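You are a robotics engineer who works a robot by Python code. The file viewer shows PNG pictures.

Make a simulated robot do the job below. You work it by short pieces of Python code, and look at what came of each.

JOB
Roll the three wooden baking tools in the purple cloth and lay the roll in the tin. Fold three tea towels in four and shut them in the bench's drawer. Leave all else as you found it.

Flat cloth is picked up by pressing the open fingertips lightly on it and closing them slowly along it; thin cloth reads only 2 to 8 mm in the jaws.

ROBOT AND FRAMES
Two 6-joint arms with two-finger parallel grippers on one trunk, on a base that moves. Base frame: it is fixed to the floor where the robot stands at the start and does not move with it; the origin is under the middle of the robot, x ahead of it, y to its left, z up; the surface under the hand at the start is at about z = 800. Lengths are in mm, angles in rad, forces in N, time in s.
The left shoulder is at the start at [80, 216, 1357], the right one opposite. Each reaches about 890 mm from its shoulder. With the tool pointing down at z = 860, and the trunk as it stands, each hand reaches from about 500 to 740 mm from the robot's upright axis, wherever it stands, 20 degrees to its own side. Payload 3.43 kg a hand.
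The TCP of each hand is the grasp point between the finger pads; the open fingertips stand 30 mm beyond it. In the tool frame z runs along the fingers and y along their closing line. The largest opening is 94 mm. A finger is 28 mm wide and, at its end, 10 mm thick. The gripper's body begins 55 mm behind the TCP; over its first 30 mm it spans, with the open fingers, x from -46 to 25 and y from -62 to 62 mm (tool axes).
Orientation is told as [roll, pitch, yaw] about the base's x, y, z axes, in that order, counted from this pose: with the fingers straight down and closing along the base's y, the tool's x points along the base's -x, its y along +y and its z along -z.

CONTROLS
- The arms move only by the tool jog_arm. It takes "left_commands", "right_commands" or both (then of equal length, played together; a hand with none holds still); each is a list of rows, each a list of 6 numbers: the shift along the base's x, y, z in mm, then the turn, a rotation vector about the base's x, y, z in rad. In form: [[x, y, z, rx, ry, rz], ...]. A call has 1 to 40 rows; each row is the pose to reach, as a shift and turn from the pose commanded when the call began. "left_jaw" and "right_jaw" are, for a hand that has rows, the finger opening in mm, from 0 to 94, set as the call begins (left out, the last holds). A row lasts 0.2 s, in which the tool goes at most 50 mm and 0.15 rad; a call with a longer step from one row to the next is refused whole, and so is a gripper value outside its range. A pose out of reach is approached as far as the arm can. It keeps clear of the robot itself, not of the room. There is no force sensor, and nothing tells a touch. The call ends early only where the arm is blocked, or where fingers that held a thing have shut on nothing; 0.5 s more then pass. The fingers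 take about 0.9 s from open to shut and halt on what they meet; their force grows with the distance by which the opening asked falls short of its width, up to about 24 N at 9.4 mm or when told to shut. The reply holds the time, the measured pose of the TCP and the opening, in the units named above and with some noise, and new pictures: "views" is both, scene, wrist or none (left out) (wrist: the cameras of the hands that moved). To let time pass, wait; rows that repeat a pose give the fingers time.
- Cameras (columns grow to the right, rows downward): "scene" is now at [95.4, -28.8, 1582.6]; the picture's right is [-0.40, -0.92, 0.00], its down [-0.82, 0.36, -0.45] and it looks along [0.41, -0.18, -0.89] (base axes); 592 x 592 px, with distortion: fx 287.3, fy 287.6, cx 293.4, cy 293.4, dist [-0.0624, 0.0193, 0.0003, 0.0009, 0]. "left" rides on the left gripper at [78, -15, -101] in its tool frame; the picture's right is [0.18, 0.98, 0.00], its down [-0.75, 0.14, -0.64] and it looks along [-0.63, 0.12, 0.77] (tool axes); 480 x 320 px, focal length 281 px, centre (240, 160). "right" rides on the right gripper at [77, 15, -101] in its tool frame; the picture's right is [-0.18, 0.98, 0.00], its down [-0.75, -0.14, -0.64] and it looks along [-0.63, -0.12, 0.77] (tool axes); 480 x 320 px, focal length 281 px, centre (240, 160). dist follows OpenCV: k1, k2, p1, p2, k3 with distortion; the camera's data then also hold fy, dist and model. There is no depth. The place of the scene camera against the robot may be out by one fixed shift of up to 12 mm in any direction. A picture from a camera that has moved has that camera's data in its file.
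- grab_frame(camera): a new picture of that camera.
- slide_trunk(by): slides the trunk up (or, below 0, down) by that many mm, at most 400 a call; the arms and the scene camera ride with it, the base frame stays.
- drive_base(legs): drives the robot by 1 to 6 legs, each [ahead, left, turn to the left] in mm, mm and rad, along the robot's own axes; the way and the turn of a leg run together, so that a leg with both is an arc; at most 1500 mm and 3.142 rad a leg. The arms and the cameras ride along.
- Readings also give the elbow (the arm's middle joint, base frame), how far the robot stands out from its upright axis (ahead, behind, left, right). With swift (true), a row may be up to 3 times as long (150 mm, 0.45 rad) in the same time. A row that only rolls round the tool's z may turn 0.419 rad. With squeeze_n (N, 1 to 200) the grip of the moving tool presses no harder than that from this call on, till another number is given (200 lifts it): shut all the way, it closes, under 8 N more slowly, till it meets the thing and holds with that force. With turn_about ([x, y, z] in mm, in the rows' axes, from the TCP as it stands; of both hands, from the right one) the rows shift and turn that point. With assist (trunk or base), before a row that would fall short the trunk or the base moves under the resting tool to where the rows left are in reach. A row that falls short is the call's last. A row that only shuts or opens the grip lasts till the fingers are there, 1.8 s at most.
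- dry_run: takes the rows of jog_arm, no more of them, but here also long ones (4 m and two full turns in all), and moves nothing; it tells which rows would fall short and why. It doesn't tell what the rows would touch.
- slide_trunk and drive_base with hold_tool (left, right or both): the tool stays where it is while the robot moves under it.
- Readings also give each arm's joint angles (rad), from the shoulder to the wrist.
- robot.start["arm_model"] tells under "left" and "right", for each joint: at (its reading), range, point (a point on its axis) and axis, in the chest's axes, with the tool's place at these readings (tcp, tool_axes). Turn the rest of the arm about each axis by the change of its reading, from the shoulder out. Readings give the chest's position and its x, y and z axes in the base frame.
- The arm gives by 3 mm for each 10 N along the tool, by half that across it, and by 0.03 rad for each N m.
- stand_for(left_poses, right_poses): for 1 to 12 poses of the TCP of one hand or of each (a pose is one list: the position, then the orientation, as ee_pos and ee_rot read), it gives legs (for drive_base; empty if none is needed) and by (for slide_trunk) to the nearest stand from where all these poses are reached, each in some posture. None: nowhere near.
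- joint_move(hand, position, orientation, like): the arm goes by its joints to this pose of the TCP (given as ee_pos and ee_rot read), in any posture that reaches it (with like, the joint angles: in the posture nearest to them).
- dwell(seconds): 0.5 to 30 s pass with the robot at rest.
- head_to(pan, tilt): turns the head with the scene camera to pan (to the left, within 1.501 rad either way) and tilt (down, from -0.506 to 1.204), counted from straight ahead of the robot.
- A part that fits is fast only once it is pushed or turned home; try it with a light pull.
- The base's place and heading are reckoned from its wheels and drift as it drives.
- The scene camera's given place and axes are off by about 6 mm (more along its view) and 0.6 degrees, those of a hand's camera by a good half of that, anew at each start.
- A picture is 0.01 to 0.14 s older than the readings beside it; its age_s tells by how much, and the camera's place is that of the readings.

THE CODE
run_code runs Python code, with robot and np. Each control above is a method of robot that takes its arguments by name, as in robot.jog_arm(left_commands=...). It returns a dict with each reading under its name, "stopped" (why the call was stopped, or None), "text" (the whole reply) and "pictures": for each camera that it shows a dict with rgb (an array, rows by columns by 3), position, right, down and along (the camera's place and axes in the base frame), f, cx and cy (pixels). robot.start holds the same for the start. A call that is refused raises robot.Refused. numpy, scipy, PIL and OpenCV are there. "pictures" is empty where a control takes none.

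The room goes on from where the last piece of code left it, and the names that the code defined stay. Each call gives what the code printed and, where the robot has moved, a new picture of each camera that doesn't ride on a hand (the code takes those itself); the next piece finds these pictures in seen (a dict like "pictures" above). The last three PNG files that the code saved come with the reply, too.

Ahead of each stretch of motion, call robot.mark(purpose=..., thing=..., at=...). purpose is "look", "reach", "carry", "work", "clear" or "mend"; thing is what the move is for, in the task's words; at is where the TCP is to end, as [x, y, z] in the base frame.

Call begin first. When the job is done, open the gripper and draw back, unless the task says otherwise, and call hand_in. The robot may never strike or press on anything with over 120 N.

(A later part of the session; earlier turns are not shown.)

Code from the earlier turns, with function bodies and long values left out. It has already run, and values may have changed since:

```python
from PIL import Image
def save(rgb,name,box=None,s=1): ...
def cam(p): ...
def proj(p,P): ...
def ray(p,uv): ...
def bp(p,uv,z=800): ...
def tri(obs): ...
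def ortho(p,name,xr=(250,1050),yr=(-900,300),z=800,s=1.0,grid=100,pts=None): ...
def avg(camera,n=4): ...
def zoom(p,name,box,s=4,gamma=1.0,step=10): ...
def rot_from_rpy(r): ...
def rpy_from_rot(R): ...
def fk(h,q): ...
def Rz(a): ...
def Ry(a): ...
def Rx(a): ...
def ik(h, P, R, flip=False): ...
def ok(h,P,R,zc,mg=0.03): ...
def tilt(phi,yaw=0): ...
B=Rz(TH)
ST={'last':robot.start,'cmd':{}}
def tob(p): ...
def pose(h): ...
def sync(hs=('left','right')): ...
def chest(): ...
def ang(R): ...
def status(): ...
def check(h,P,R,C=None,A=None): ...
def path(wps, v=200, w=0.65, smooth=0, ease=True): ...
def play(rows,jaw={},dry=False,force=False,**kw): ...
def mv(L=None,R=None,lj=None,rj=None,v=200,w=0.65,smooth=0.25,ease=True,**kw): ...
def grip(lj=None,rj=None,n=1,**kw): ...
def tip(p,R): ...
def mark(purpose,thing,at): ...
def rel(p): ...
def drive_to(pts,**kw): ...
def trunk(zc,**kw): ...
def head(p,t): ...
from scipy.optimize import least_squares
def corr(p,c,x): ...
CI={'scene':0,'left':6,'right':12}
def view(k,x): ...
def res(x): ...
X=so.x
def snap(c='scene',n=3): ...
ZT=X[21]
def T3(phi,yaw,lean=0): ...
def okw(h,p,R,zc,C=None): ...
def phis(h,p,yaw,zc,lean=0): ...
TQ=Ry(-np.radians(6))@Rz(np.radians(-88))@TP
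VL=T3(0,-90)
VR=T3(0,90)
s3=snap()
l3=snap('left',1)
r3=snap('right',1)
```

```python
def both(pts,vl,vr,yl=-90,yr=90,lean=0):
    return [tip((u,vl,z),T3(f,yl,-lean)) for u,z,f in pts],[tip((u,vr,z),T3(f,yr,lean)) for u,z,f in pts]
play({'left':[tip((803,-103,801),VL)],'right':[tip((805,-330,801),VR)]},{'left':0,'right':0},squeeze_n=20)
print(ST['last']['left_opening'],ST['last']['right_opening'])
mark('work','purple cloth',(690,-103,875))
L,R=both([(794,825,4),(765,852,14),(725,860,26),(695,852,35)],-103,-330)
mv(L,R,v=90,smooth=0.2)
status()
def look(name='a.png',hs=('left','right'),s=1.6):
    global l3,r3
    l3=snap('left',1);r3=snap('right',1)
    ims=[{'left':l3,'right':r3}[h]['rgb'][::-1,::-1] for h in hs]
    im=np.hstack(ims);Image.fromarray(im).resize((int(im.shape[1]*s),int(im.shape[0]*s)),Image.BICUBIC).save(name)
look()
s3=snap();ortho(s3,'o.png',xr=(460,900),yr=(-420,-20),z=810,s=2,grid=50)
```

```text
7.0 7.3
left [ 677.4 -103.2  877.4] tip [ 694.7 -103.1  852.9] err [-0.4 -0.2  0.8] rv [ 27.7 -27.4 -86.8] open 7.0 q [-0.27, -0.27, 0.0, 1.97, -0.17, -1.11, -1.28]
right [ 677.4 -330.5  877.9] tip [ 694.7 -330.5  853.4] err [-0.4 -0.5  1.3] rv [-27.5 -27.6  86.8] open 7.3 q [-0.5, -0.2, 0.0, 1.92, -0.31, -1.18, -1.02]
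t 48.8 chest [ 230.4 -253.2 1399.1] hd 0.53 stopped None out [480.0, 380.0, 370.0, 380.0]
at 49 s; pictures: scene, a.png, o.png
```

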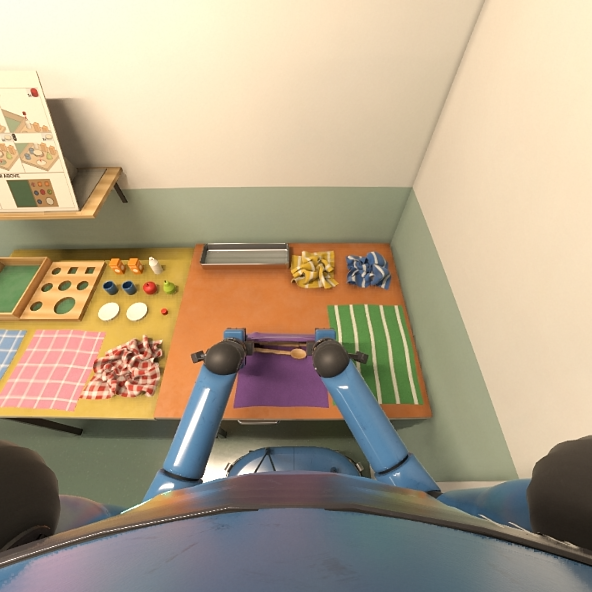

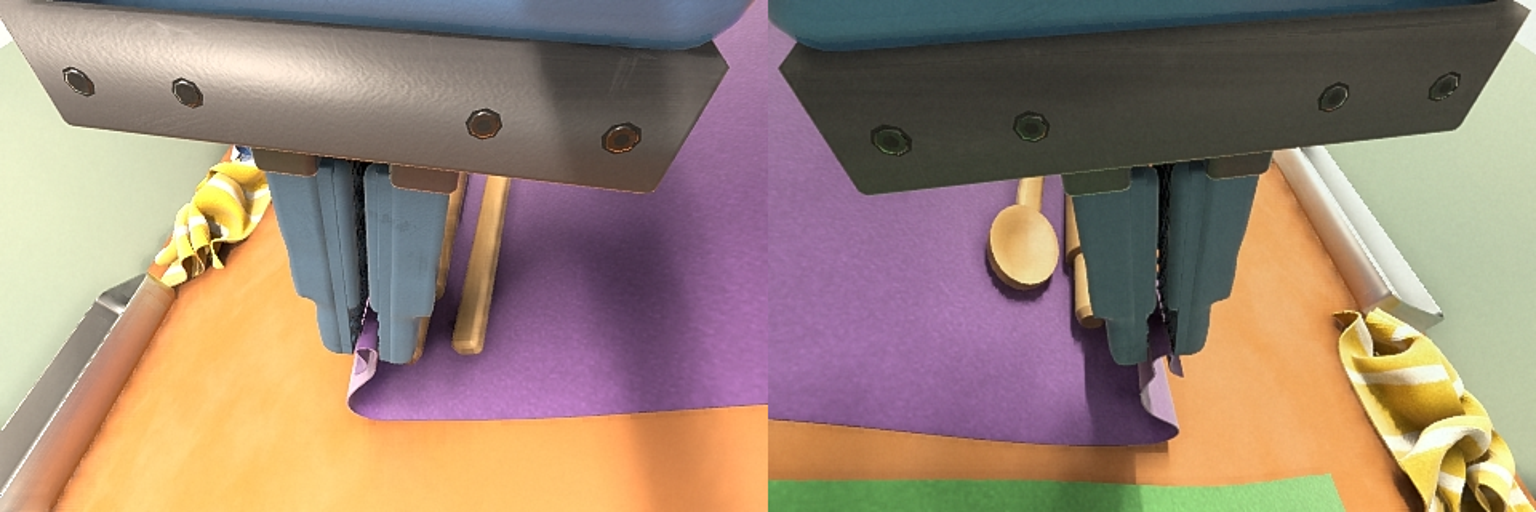

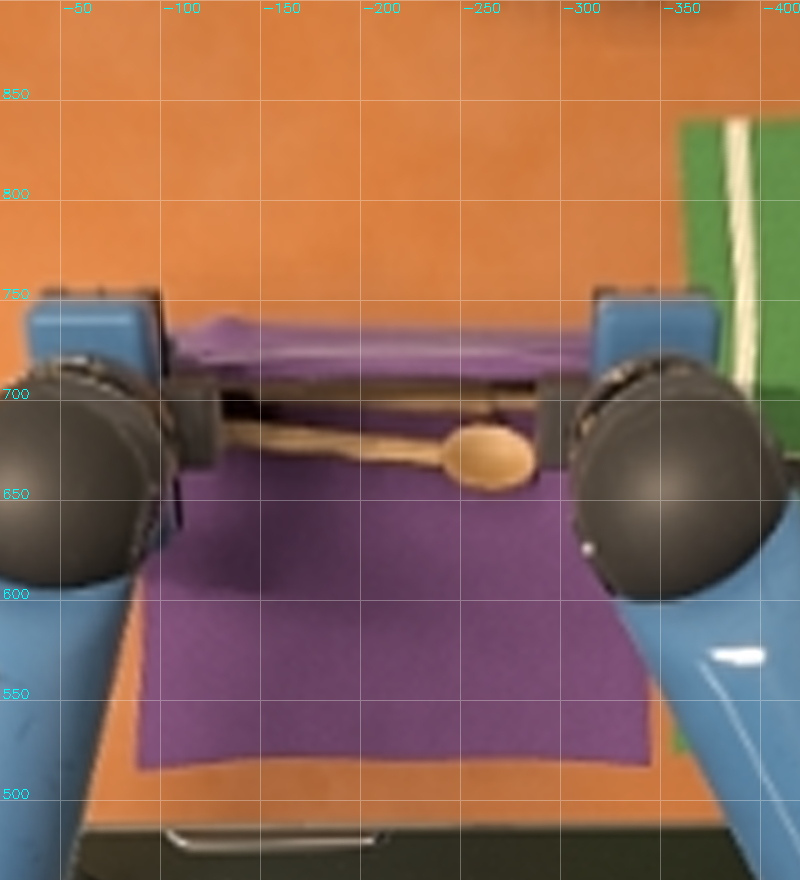

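```python
mark('work','purple cloth',(630,-103,850))
L,R=both([(672,843,40),(650,826,44)],-103,-330)
mv(L,R,v=70,smooth=0.15)
status()
look()
s3=snap();ortho(s3,'o.png',xr=(460,900),yr=(-420,-20),z=810,s=2,grid=50)
print(ST['last']['right_elbow'],B.T@np.array(ST['last']['right_elbow']))
```

```text
left [ 629.2 -103.   848.1] tip [ 650.  -102.9  826.5] err [0.1 0.  0.5] rv [ 34.5 -34.2 -85.5] open 7.0 q [-0.36, -0.44, 0.0, 1.94, -0.35, -0.79, -1.07]
right [ 628.8 -330.   849. ] tip [ 649.6 -329.9  827.4] err [-0.4  0.   1.4] rv [-34.3 -34.5  85.2] open 6.7 q [-0.66, -0.36, 0.0, 1.89, -0.55, -0.96, -0.71]
t 50.5 chest [ 230.1 -253.1 1399.1] hd 0.53 stopped None out [430.0, 380.0, 370.0, 380.0]
[146.0, -559.0, 1047.0] [ 238.1 -526.4 1047. ]
at 51 s; pictures: scene, a.png, o.png
```

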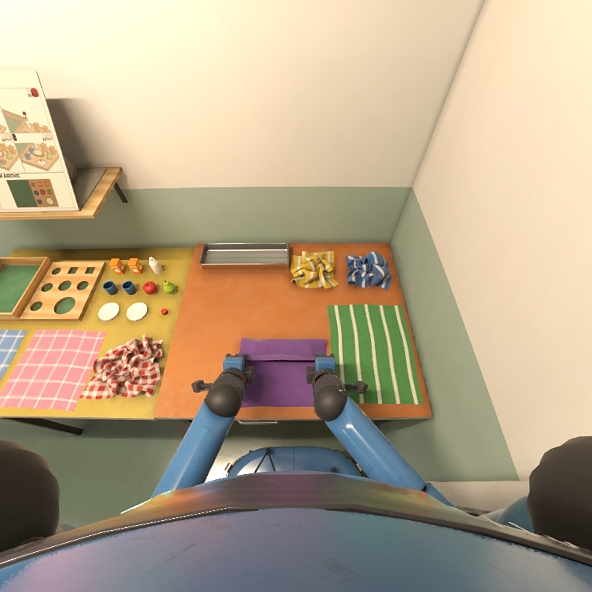

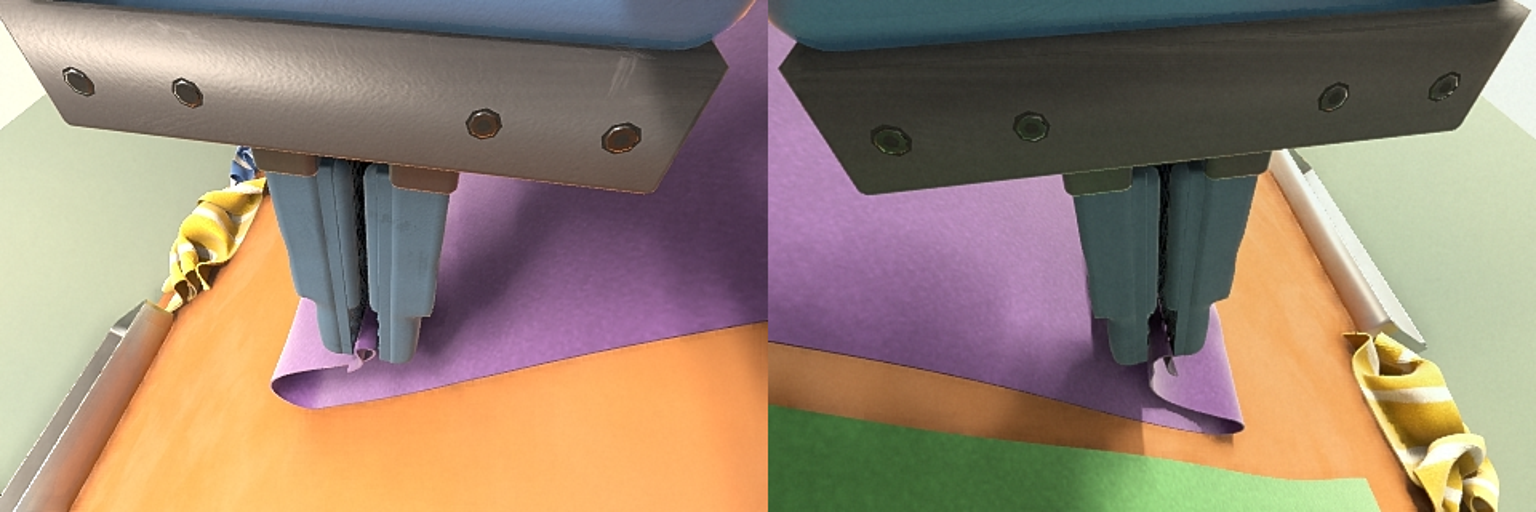

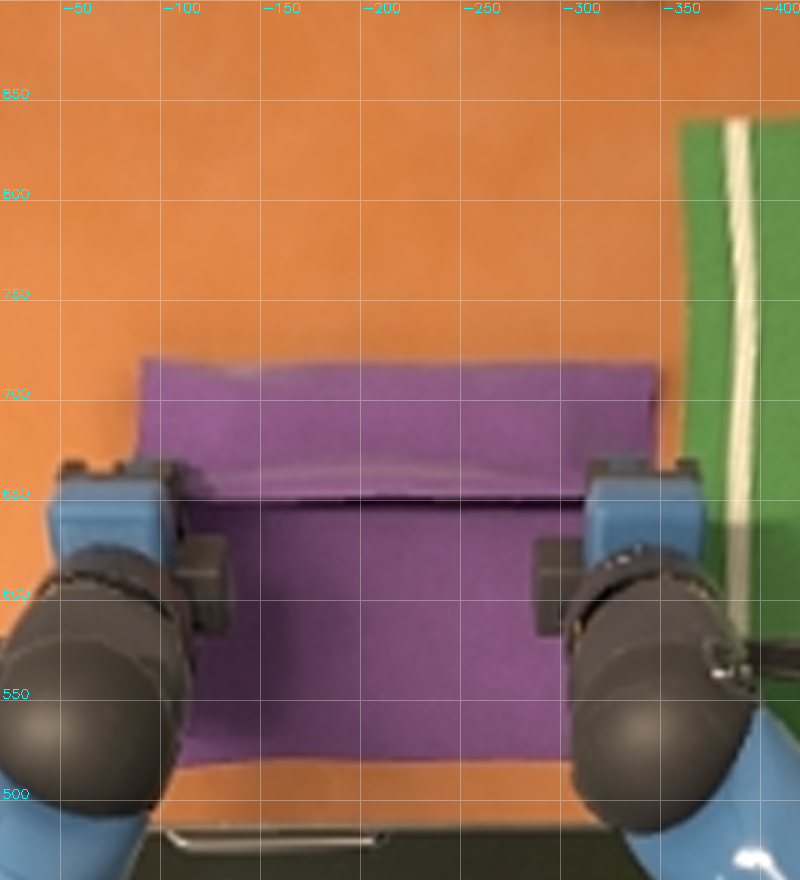

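```python
mark('clear','purple cloth',(650,-103,900))
L,R=both([(642,821,44)],-103,-330)
mv(L,R,v=60)
grip(28,28,n=2)
L,R=both([(625,842,42),(655,878,20)],-103,-330)
mv(L,R,v=110)
status()
look()
s3=snap();ortho(s3,'o.png',xr=(460,900),yr=(-420,-20),z=810,s=2,grid=50)
```

```text
left [ 644.1 -102.3  907.2] tip [ 654.4 -102.1  879.1] err [-0.7  0.7  1. ] rv [ 16.2 -15.5 -89.3] open 28.0 q [-0.26, -0.21, 0.0, 2.09, -0.09, -1.54, -1.34]
right [ 644.1 -330.2  908.2] tip [ 654.5 -330.1  880.1] err [-0.6 -0.2  2. ] rv [-15.7 -16.1  89. ] open 27.7 q [-0.47, -0.15, 0.0, 2.04, -0.16, -1.58, -1.11]
t 54.1 chest [ 229.6 -253.2 1399.1] hd 0.53 stopped None out [450.0, 380.0, 370.0, 380.0]
at 54 s; pictures: scene, a.png, o.png
```

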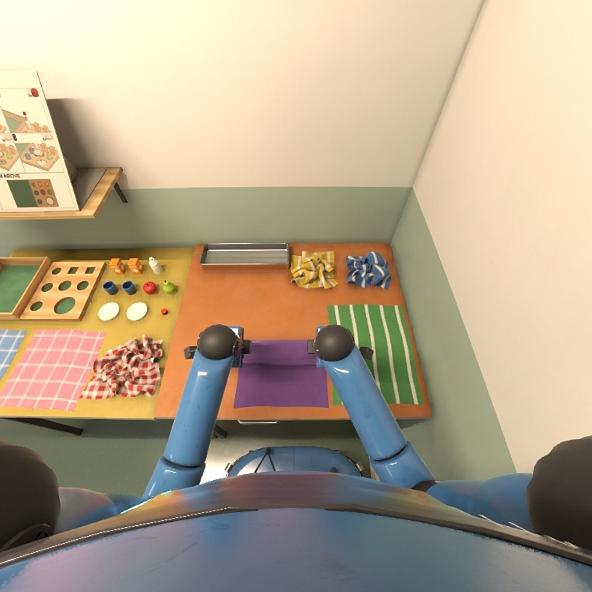

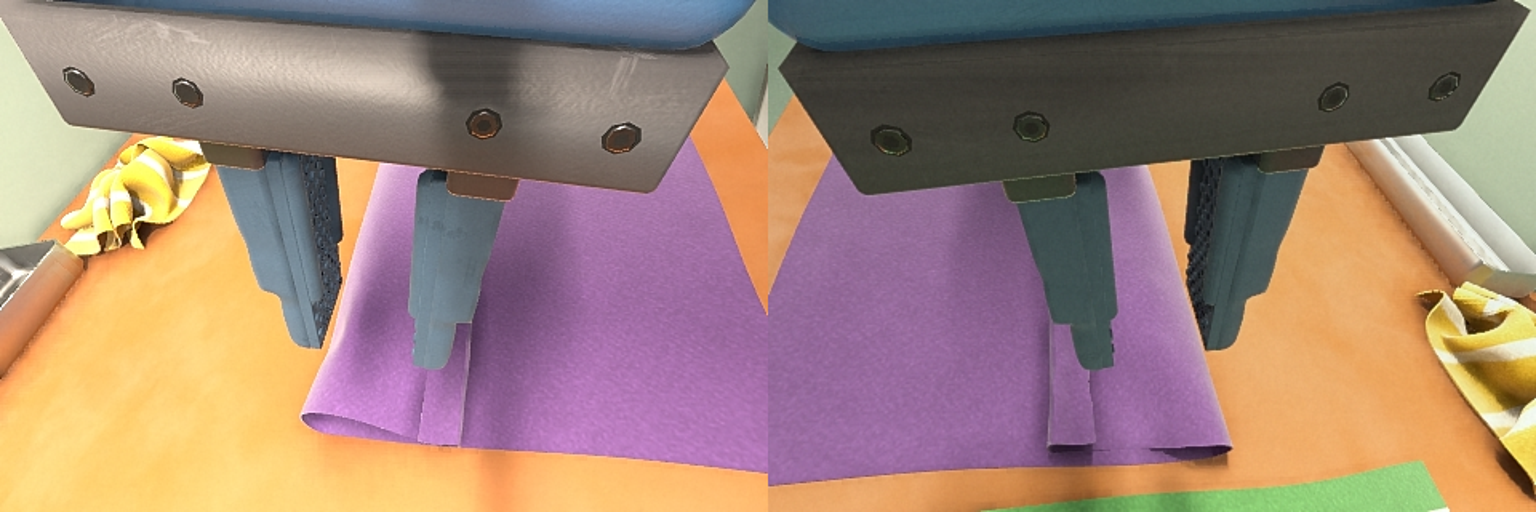

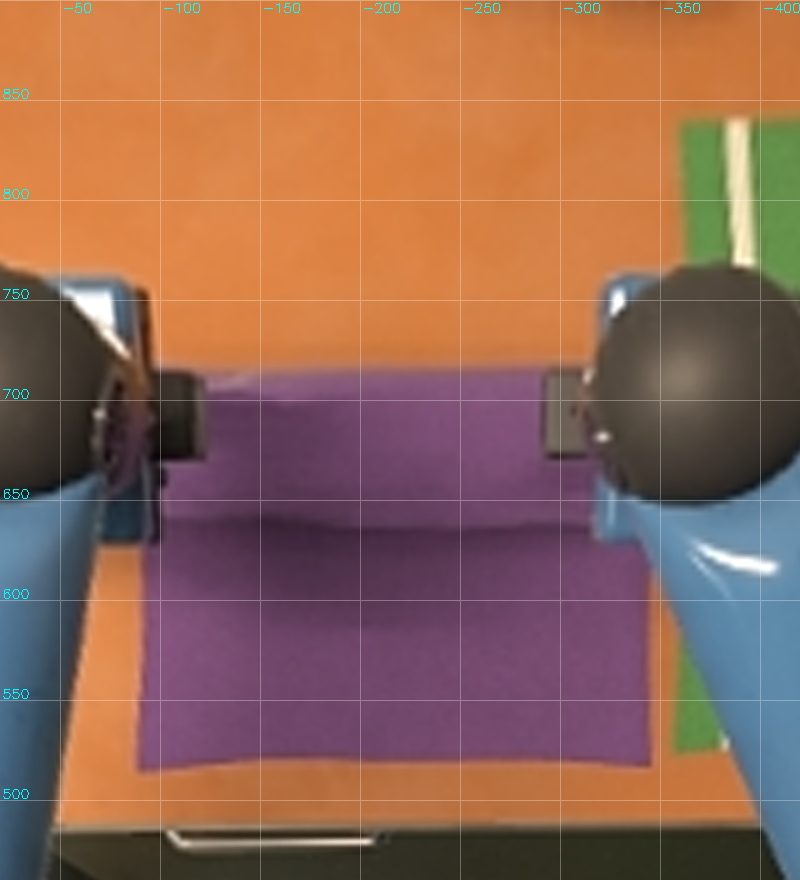

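```python
def res2(x):
    r=res(x);r[-1]=(x[21]-799.8)/0.3;return r
so=least_squares(res2,X,x_scale='jac');X=so.x
with np.printoptions(precision=3): print(X[:22],so.cost)
CAL={c:X[CI[c]:CI[c]+6] for c in CI};ZT=800
l3=snap('left');r3=snap('right');s3=snap()
a=ortho(l3,'l.png',xr=(580,760),yr=(-360,-60),z=804,s=4,grid=20)
b=ortho(r3,'r.png',xr=(580,760),yr=(-370,-70),z=804,s=4,grid=20)
g=s3['rgb'].astype(float);g=np.clip((g-40)*2.0,0,255);sq=dict(s3);sq['rgb']=g.astype(np.uint8)
ortho(sq,'o.png',xr=(480,800),yr=(-400,-40),z=810,s=3,grid=50)
```

```text
[ -0.357   3.848  17.874  -0.006   0.004   0.005  -1.924  -0.284  -0.181  -0.003  -0.002   0.005  -1.236  -0.083  -2.373  -0.009   0.001   0.002
   1.776   1.344   0.003 799.743] 20.23580435734494
at 54 s; pictures: l.png, r.png, o.png
```

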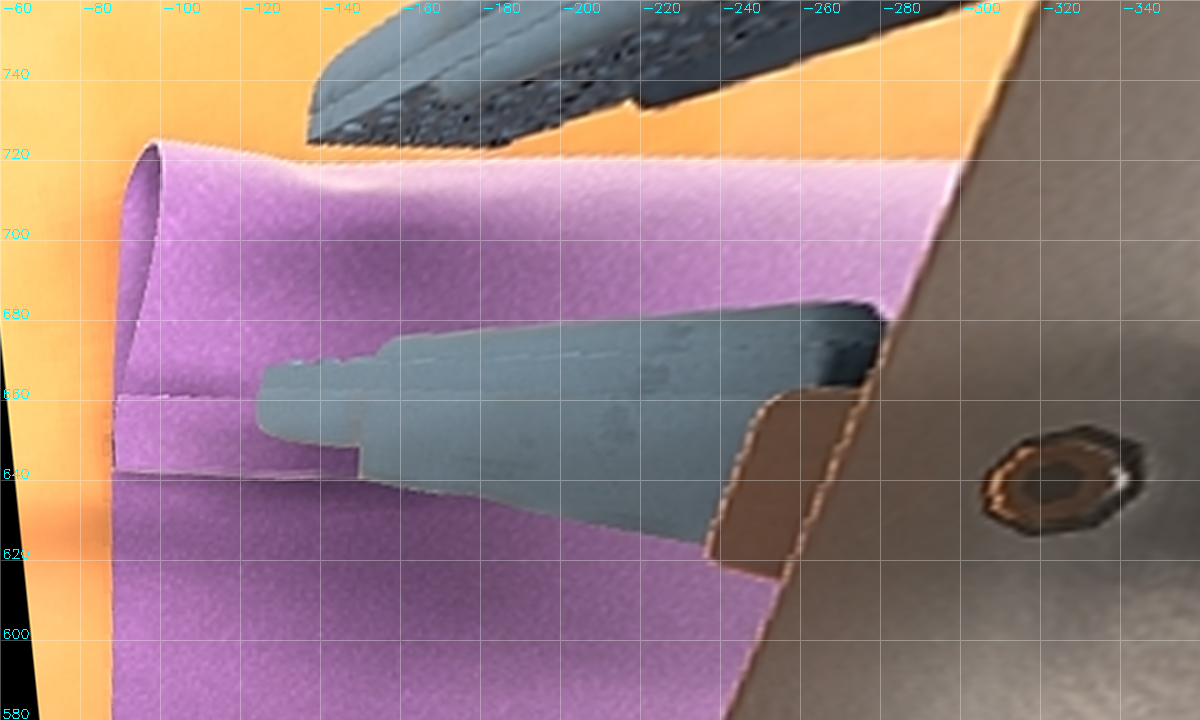

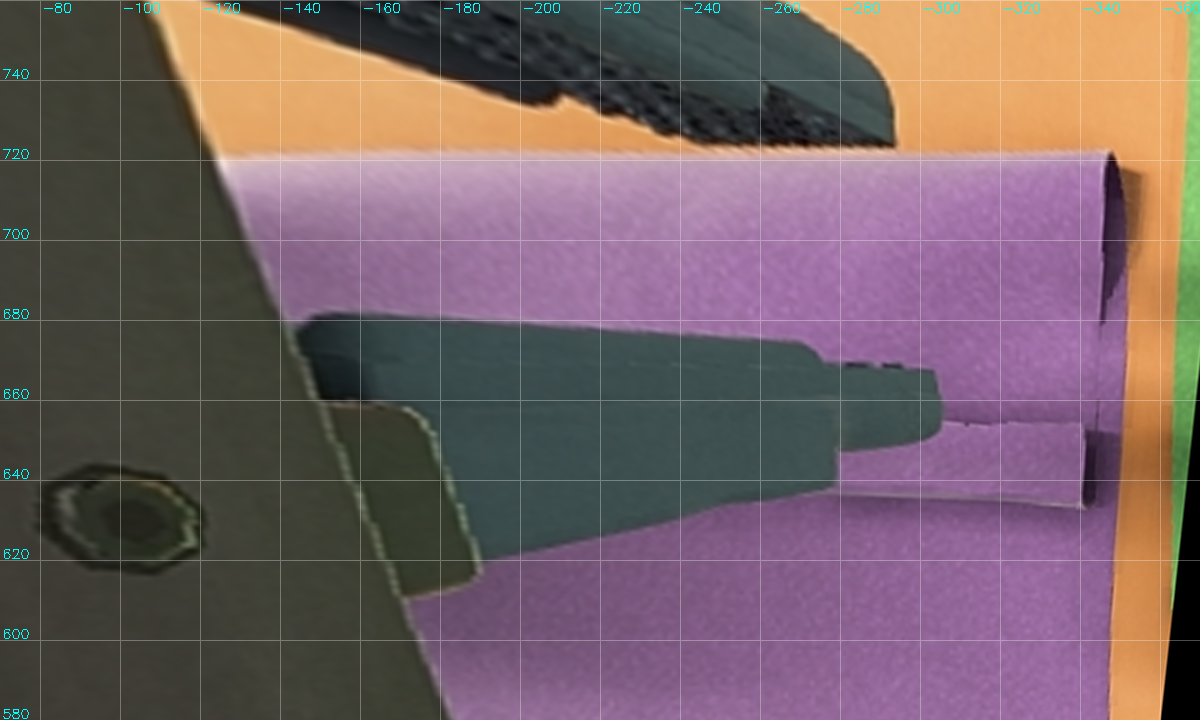

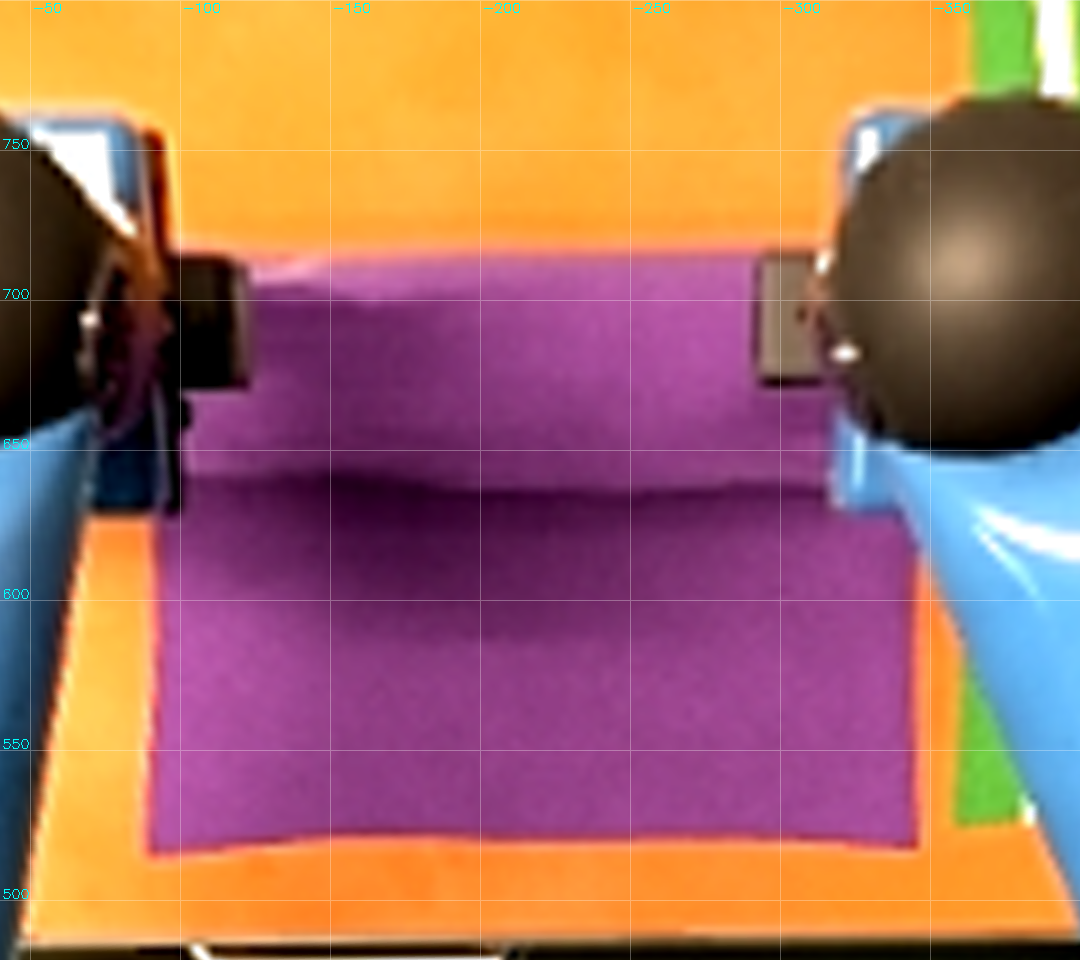

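```python
LEAN=14;VA,VB=-176,-242
mark('reach','purple cloth roll',(674,-169,836))
L,R=both([(672,848,3),(673.5,828,0),(673.5,805.5,0)],VA,VB,lean=LEAN)
mv(L,R,lj=94,rj=94,v=[110,90,50],smooth=0.15)
status()
look('b.png')
mark('work','purple cloth roll',(674,-169,836))
grip(0,0,n=8,squeeze_n=7.5)
status()
look()
s3=snap();ortho(s3,'o.png',xr=(480,800),yr=(-400,-40),z=810,s=3,grid=50)
```

```text
left [ 673.6 -169.   835.1] tip [ 673.6 -176.2  806. ] err [ 0.1 -0.3  0.5] rv [-10.8 -10.9 -89.7] open 94.1 q [-0.23, 0.05, 0.0, 1.62, 0.23, -1.62, -1.33]
right [ 673.  -249.2  835.8] tip [ 673.1 -242.1  806.7] err [-0.5  0.1  1.2] rv [ 10.6 -10.9  89.6] open 94.1 q [-0.43, 0.12, 0.0, 1.54, 0.22, -1.55, -1.12]
t 56.4 chest [ 230.  -253.2 1399.1] hd 0.53 stopped None out [510.0, 380.0, 370.0, 380.0]
left [ 673.5 -168.6  835.4] tip [ 673.6 -175.9  806.3] err [0.  0.1 0.8] rv [-10.8 -11.1 -89.6] open 45.4 q [-0.23, 0.05, 0.0, 1.62, 0.24, -1.61, -1.33]
right [ 672.8 -248.8  835.5] tip [ 672.8 -241.6  806.4] err [-0.7  0.5  0.9] rv [ 10.9 -10.7  89.6] open 58.5 q [-0.43, 0.12, 0.0, 1.54, 0.22, -1.56, -1.12]
t 61.7 chest [ 229.9 -253.2 1399.1] hd 0.53 stopped None out [490.0, 380.0, 370.0, 380.0]
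at 62 s; pictures: scene, b.png, a.png, o.png
```

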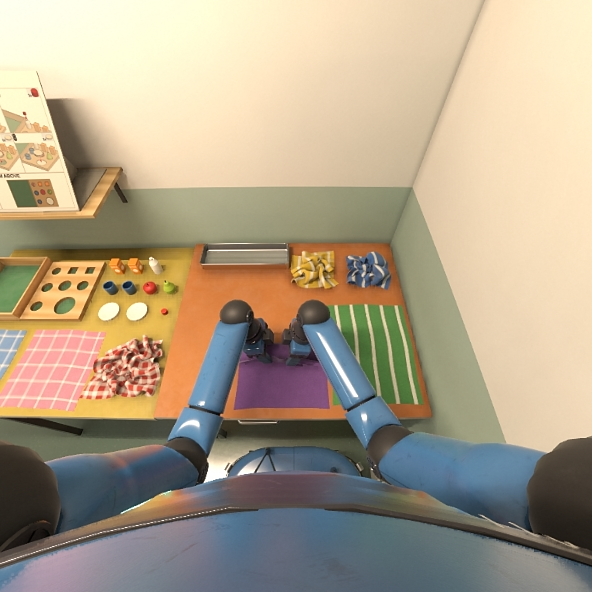

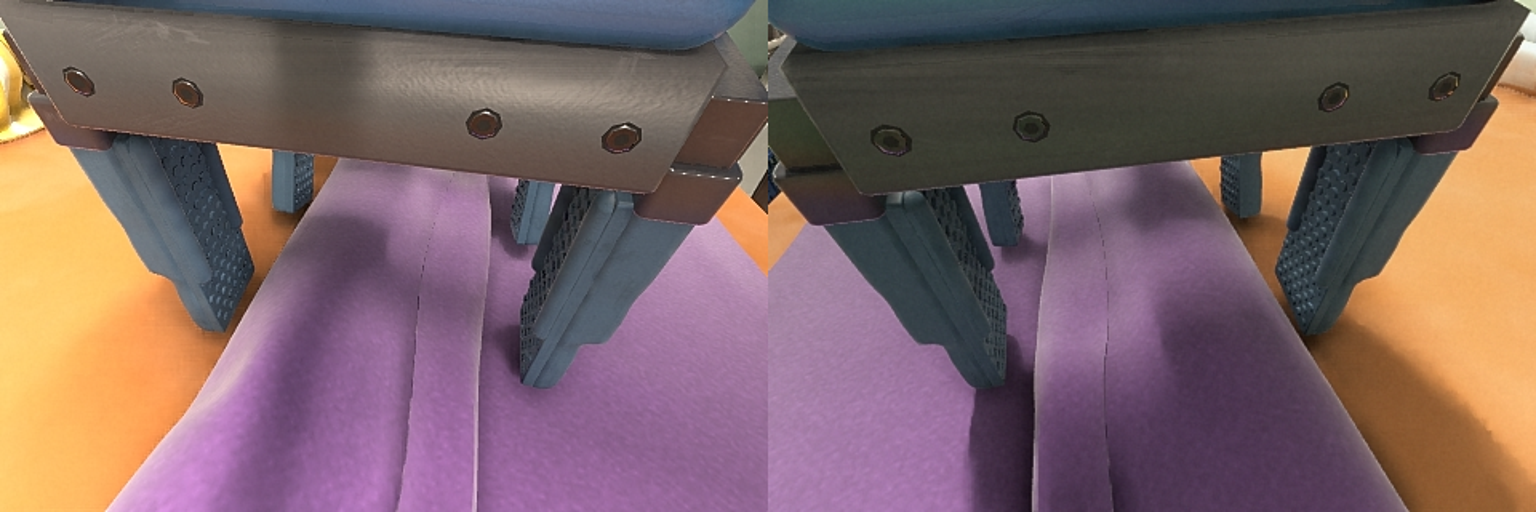

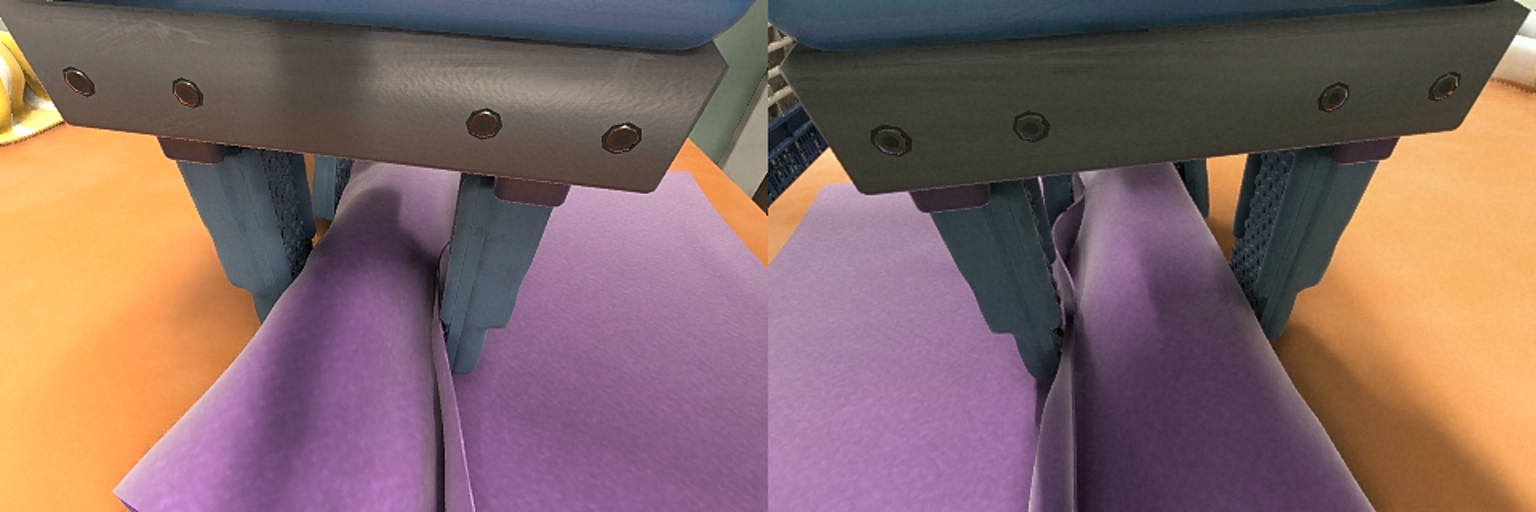

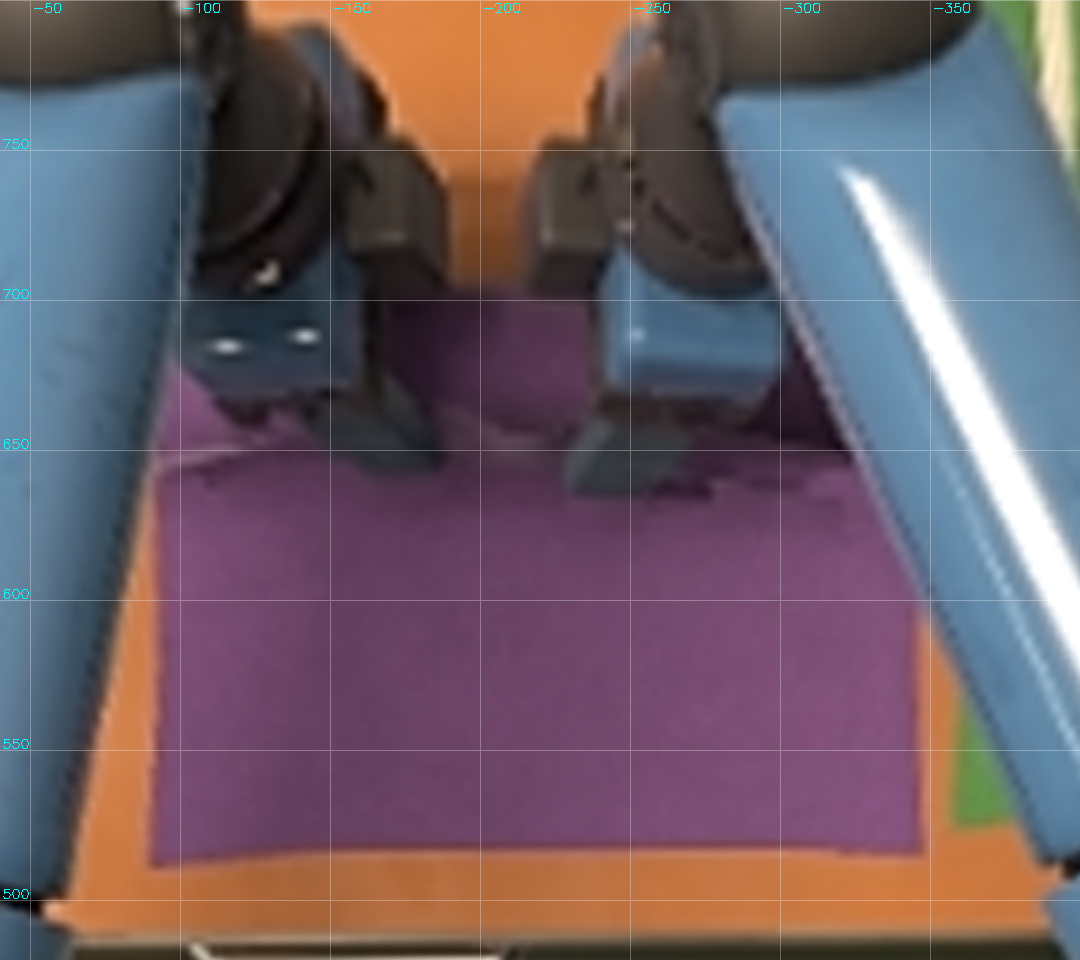

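```python
def gpts(h,w):
    s=-15 if h=='left' else 15
    P=[(x,sy*(w/2+t),z) for x in(-14,14) for sy in(-1,1) for t,z in((0,30),(9,30),(15,10),(21,-45))]
    P+=[(x,y,z) for x in(-22,25) for y in(-62,62) for z in(-55,-100)]+[(-46,y,z) for y in(-22,22) for z in(-55,-100)]
    P+=[(78+a,s+b,-101+c) for a in(-18,18) for b in(-18,18) for c in(-18,18)]
    P+=[(50*np.cos(a),50*np.sin(a),z) for a in np.arange(8)*np.pi/4 for z in(-135,-205)]
    return np.array(P,float)
def low(h,P,R,w): return (gpts(h,w)@R.T+P)[:,2].min()
def cen(c,R,d): return (np.array(c,float)-d*R[:,2],R)   # the bundle's centre d mm beyond the TCP
def TLf(f): return T3(f,-90,-LEAN)
def TRf(f): return T3(f,90,LEAN)
D0=21
cL=ST['cmd']['left'][0]+D0*ST['cmd']['left'][1][:,2];cR=ST['cmd']['right'][0]+D0*ST['cmd']['right'][1][:,2];print(cL,cR)
L=[];R=[]
for f in(10,20,30,40,50,60,68):
    u=673.5+f/68*62
    z=815+803-low('right',*cen((u,cR[1],815),TRf(f),D0),58)
    print(f,round(z,1))
    L.append(cen((u,cL[1],z),TLf(f),D0));R.append(cen((u,cR[1],z),TRf(f),D0))
mark('work','purple cloth roll',L[-1][0])
mv(L,R,v=80,w=0.45,smooth=0.1,lj=0,rj=0,squeeze_n=10)
status()
look()
s3=snap();zoom(s3,'o.png',(200,280,380,430),6)
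```

```text
[ 673.5 -173.8  814.2] [ 673.5 -244.2  814.2]
10 821.5
20 827.4
30 832.5
40 836.7
50 839.9
60 842.0
68 842.8
STOPPED stopped in row 9 (right hand): the held thing left the tool; the commanded pose is now the measured one clock: 65.0
left_ee_pos: [657.1, -283.1, 853.4]
left_ee_rot: [0.691, -0.187, -1.897]
left_opening: 22.1
left_joint angles: [-0.312, -0.218, 0.0, 1.817, 0.063, -0.888, -1.379]
left_elbow: [259.0, -69.0, 1037.0]
right_ee_pos: [644.0, -362.8, 853.4]
right_ee_rot: [-0.691, -0.19, 1.557]
right_opening: 30.5
right_joint angles: [-0.569, -0.126, 0.0, 1.73, -0.164, -0.908, -1.026]
right_elbow: [220.0, -517.0, 1035.0]
left joints allow a turn about the tool's z of: [1.571, -4.363]
right joints allow a turn about the tool's z of: [4.014, -1.92]
trunk travel left (down, up): [-731.0, 109.0]
robot x, y, heading: [181.9, -287.2, -0.163]
stands out: [510.0, 380.0, 370.0, 380.0]
chest position: [183.7, -288.2, 1399.1]
chest axes: [[0.9872, -0.1594, 0.0001], [0.1594, 0.9872, 0.0], [-0.0001, 0.0, 1.0]]
head pan, tilt: [0.0, 0.977]
stopped in row 9 (right hand): the held thing left the tool; the commanded pose is now the measured one
Traceback (most recent call last):
  File "code28", line 22, in <module>
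    mv(L,R,v=80,w=0.45,smooth=0.1,lj=0,rj=0,squeeze_n=10)
    ~~^^^^^^^^^^^^^^^^^^^^^^^^^^^^^^^^^^^^^^^^^^^^^^^^^^^
  File "code6", line 86, in mv
    return play(path(wps,v,w,smooth,ease),jaw,**kw)
  File "code6", line 78, in play
    print('STOPPED',r['stopped'],r['text']);sync(list(rows));raise Exception('stopped')
                                                             ^^^^^^^^^^^^^^^^^^^^^^^^^^
Exception: stopped
at 65 s; pictures: scene
```

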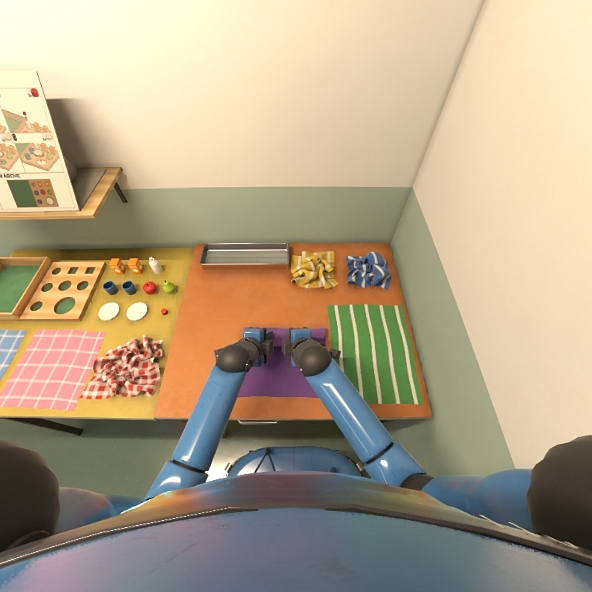

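```python
status()
look()
zoom(l3,'l.png',(0,0,480,240),2.8,step=20);zoom(r3,'r.png',(0,0,480,240),2.8,0.7,step=20)
```

```text
left [ 695.4 -168.3  853.4] tip [ 713.6 -175.6  830.7] err [0. 0. 0.] rv [ 20.  -41.1 -90.7] open 22.1 q [-0.31, -0.22, 0.0, 1.82, 0.06, -0.89, -1.38]
right [ 695.9 -249.1  853.4] tip [ 714.1 -241.8  830.7] err [0. 0. 0.] rv [-19.8 -41.2  90.5] open 30.5 q [-0.57, -0.13, 0.0, 1.73, -0.16, -0.91, -1.03]
t 65.0 chest [ 229.6 -253.1 1399.1] hd 0.53 stopped stopped in row 9 (right hand): the held thing left the tool; the commanded pose is now the measured one out [510.0, 380.0, 370.0, 380.0]
at 66 s; pictures: a.png, l.png, r.png
```

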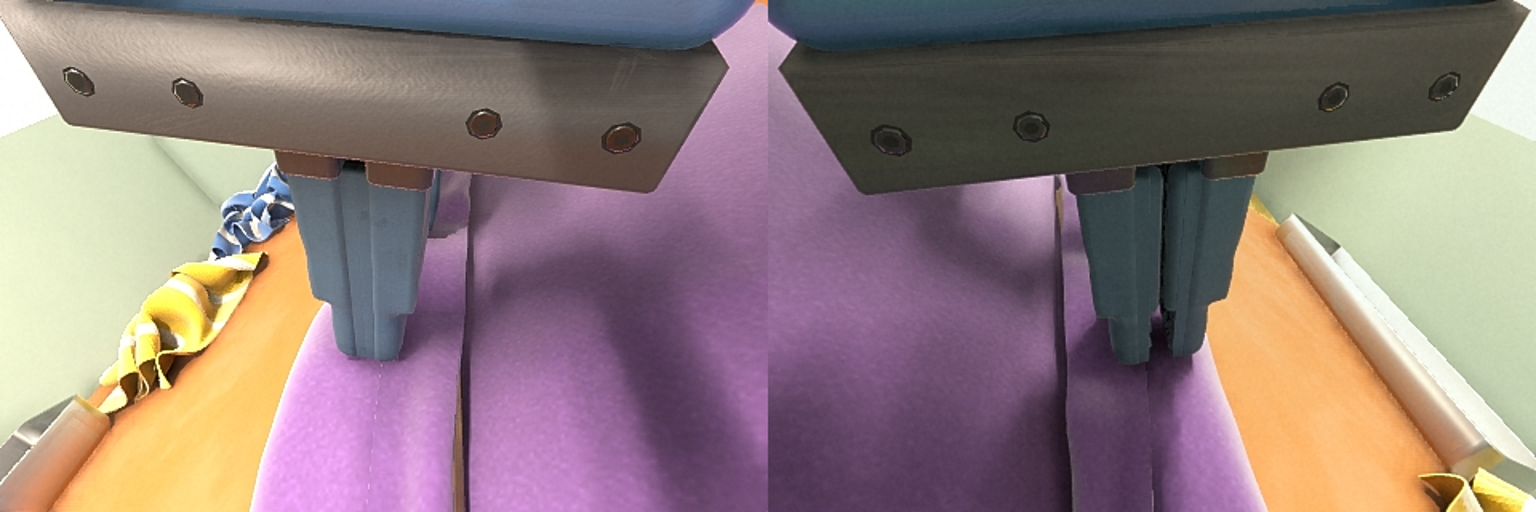

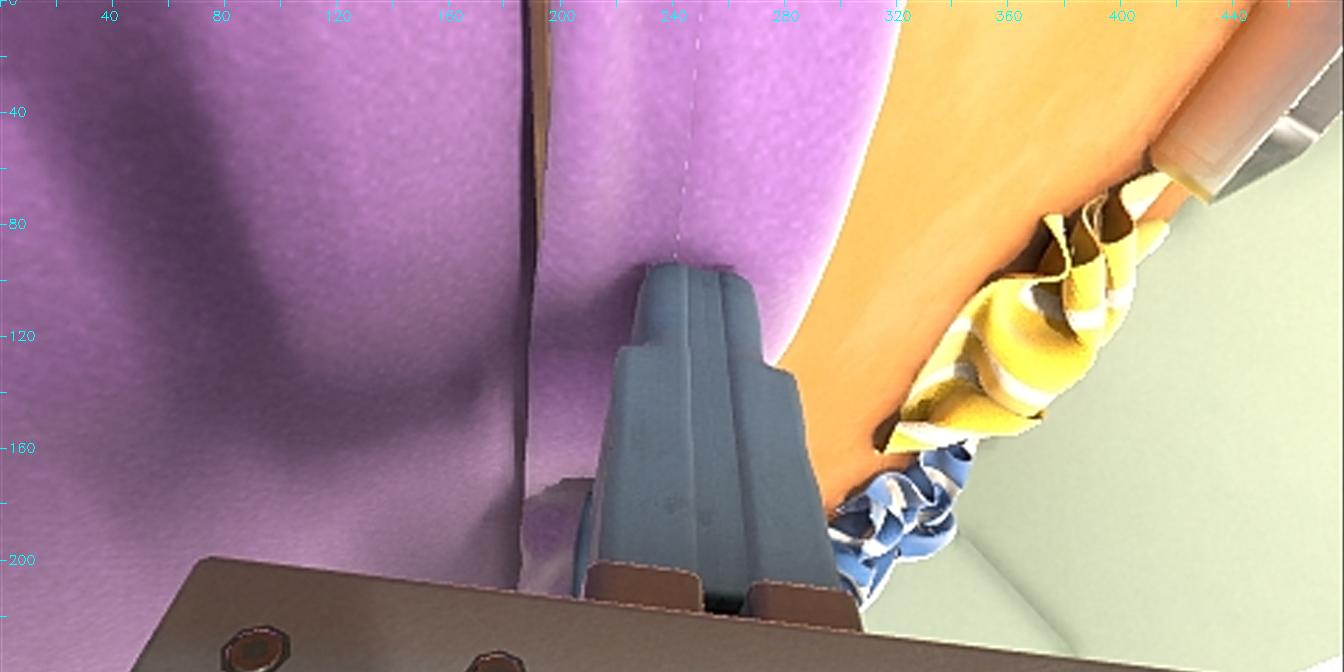

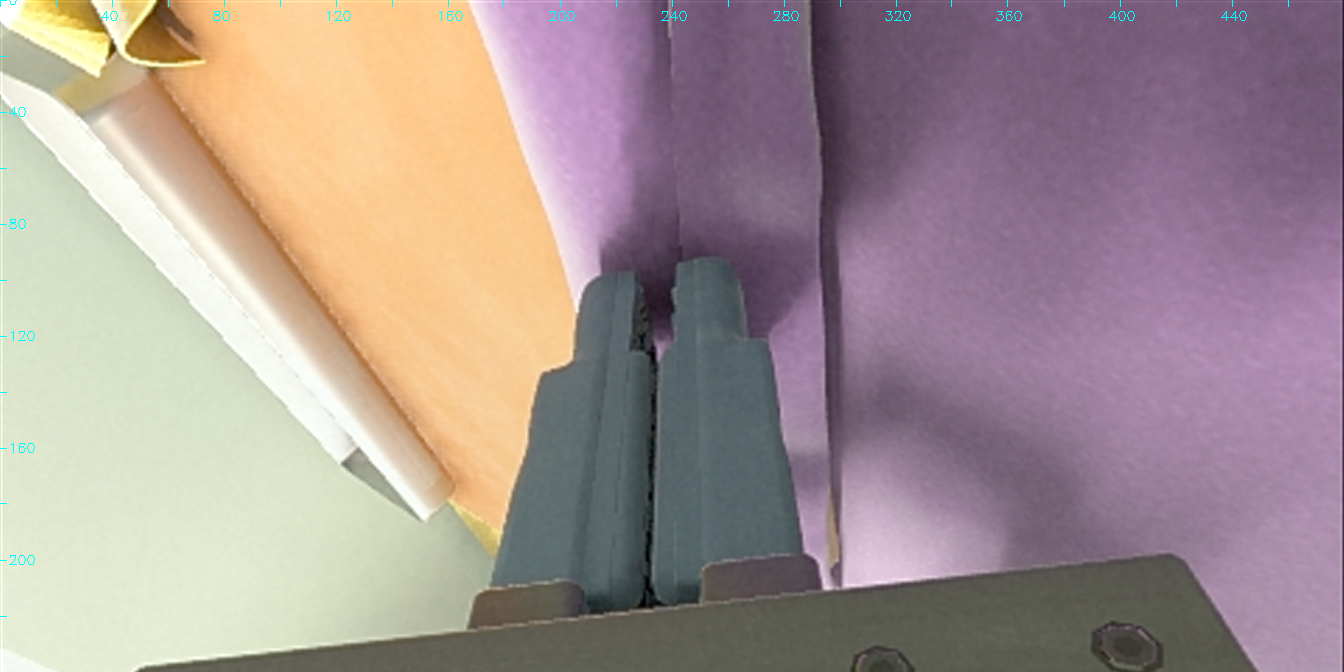

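```python
s3=snap();print(bp(s3,[(240,397.5),(327,397)],801))
mark('mend','purple cloth',(570,-105,890))
L=[tip((703,-170,846),T3(36,-90,-14)),tip((660,-125,865),T3(18,-50,-6)),tip((590,-110,855),T3(8,0))]
R=[tip((703,-248,846),T3(36,90,14)),tip((660,-305,865),T3(18,50,6)),tip((590,-322,855),T3(8,0))]
mv(L,R,lj=32,rj=32,v=[90,160,160],w=0.7,smooth=0.15)
status()
look()
s3=snap();ortho(s3,'o.png',xr=(480,800),yr=(-400,-40),z=810,s=3,grid=50)
l3=snap('left');r3=snap('right')
a=ortho(l3,'l.png',xr=(520,800),yr=(-240,-40),z=801,s=3,grid=20)
b=ortho(r3,'r.png',xr=(520,800),yr=(-400,-200),z=801,s=3,grid=20)
Image.fromarray(np.hstack([np.array(Image.open('l.png')),np.array(Image.open('r.png'))])).save('r.png')
look();Image.open('o.png').save('o.png')
```

```text
[[ 544.4 -103.2  801. ]
 [ 547.1 -344.5  801. ]]
left [ 585.9 -109.9  884.9] tip [ 590.1 -110.   855.2] err [0.1 0.1 0.2] rv [-0.2 -8.1 -0.1] open 31.9 q [-0.29, -0.26, 0.0, 2.1, -0.04, -1.7, 0.27]
right [ 586.  -322.2  884.7] tip [ 590.2 -322.2  855. ] err [ 0.1 -0.2 -0. ] rv [-0.1 -8.1  0.1] open 31.6 q [-0.53, -0.18, 0.0, 2.03, -0.07, -1.73, 0.52]
t 69.8 chest [ 229.9 -253.1 1399.1] hd 0.53 stopped None out [400.0, 380.0, 370.0, 380.0]
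at 70 s; pictures: scene, r.png, a.png, o.png
```

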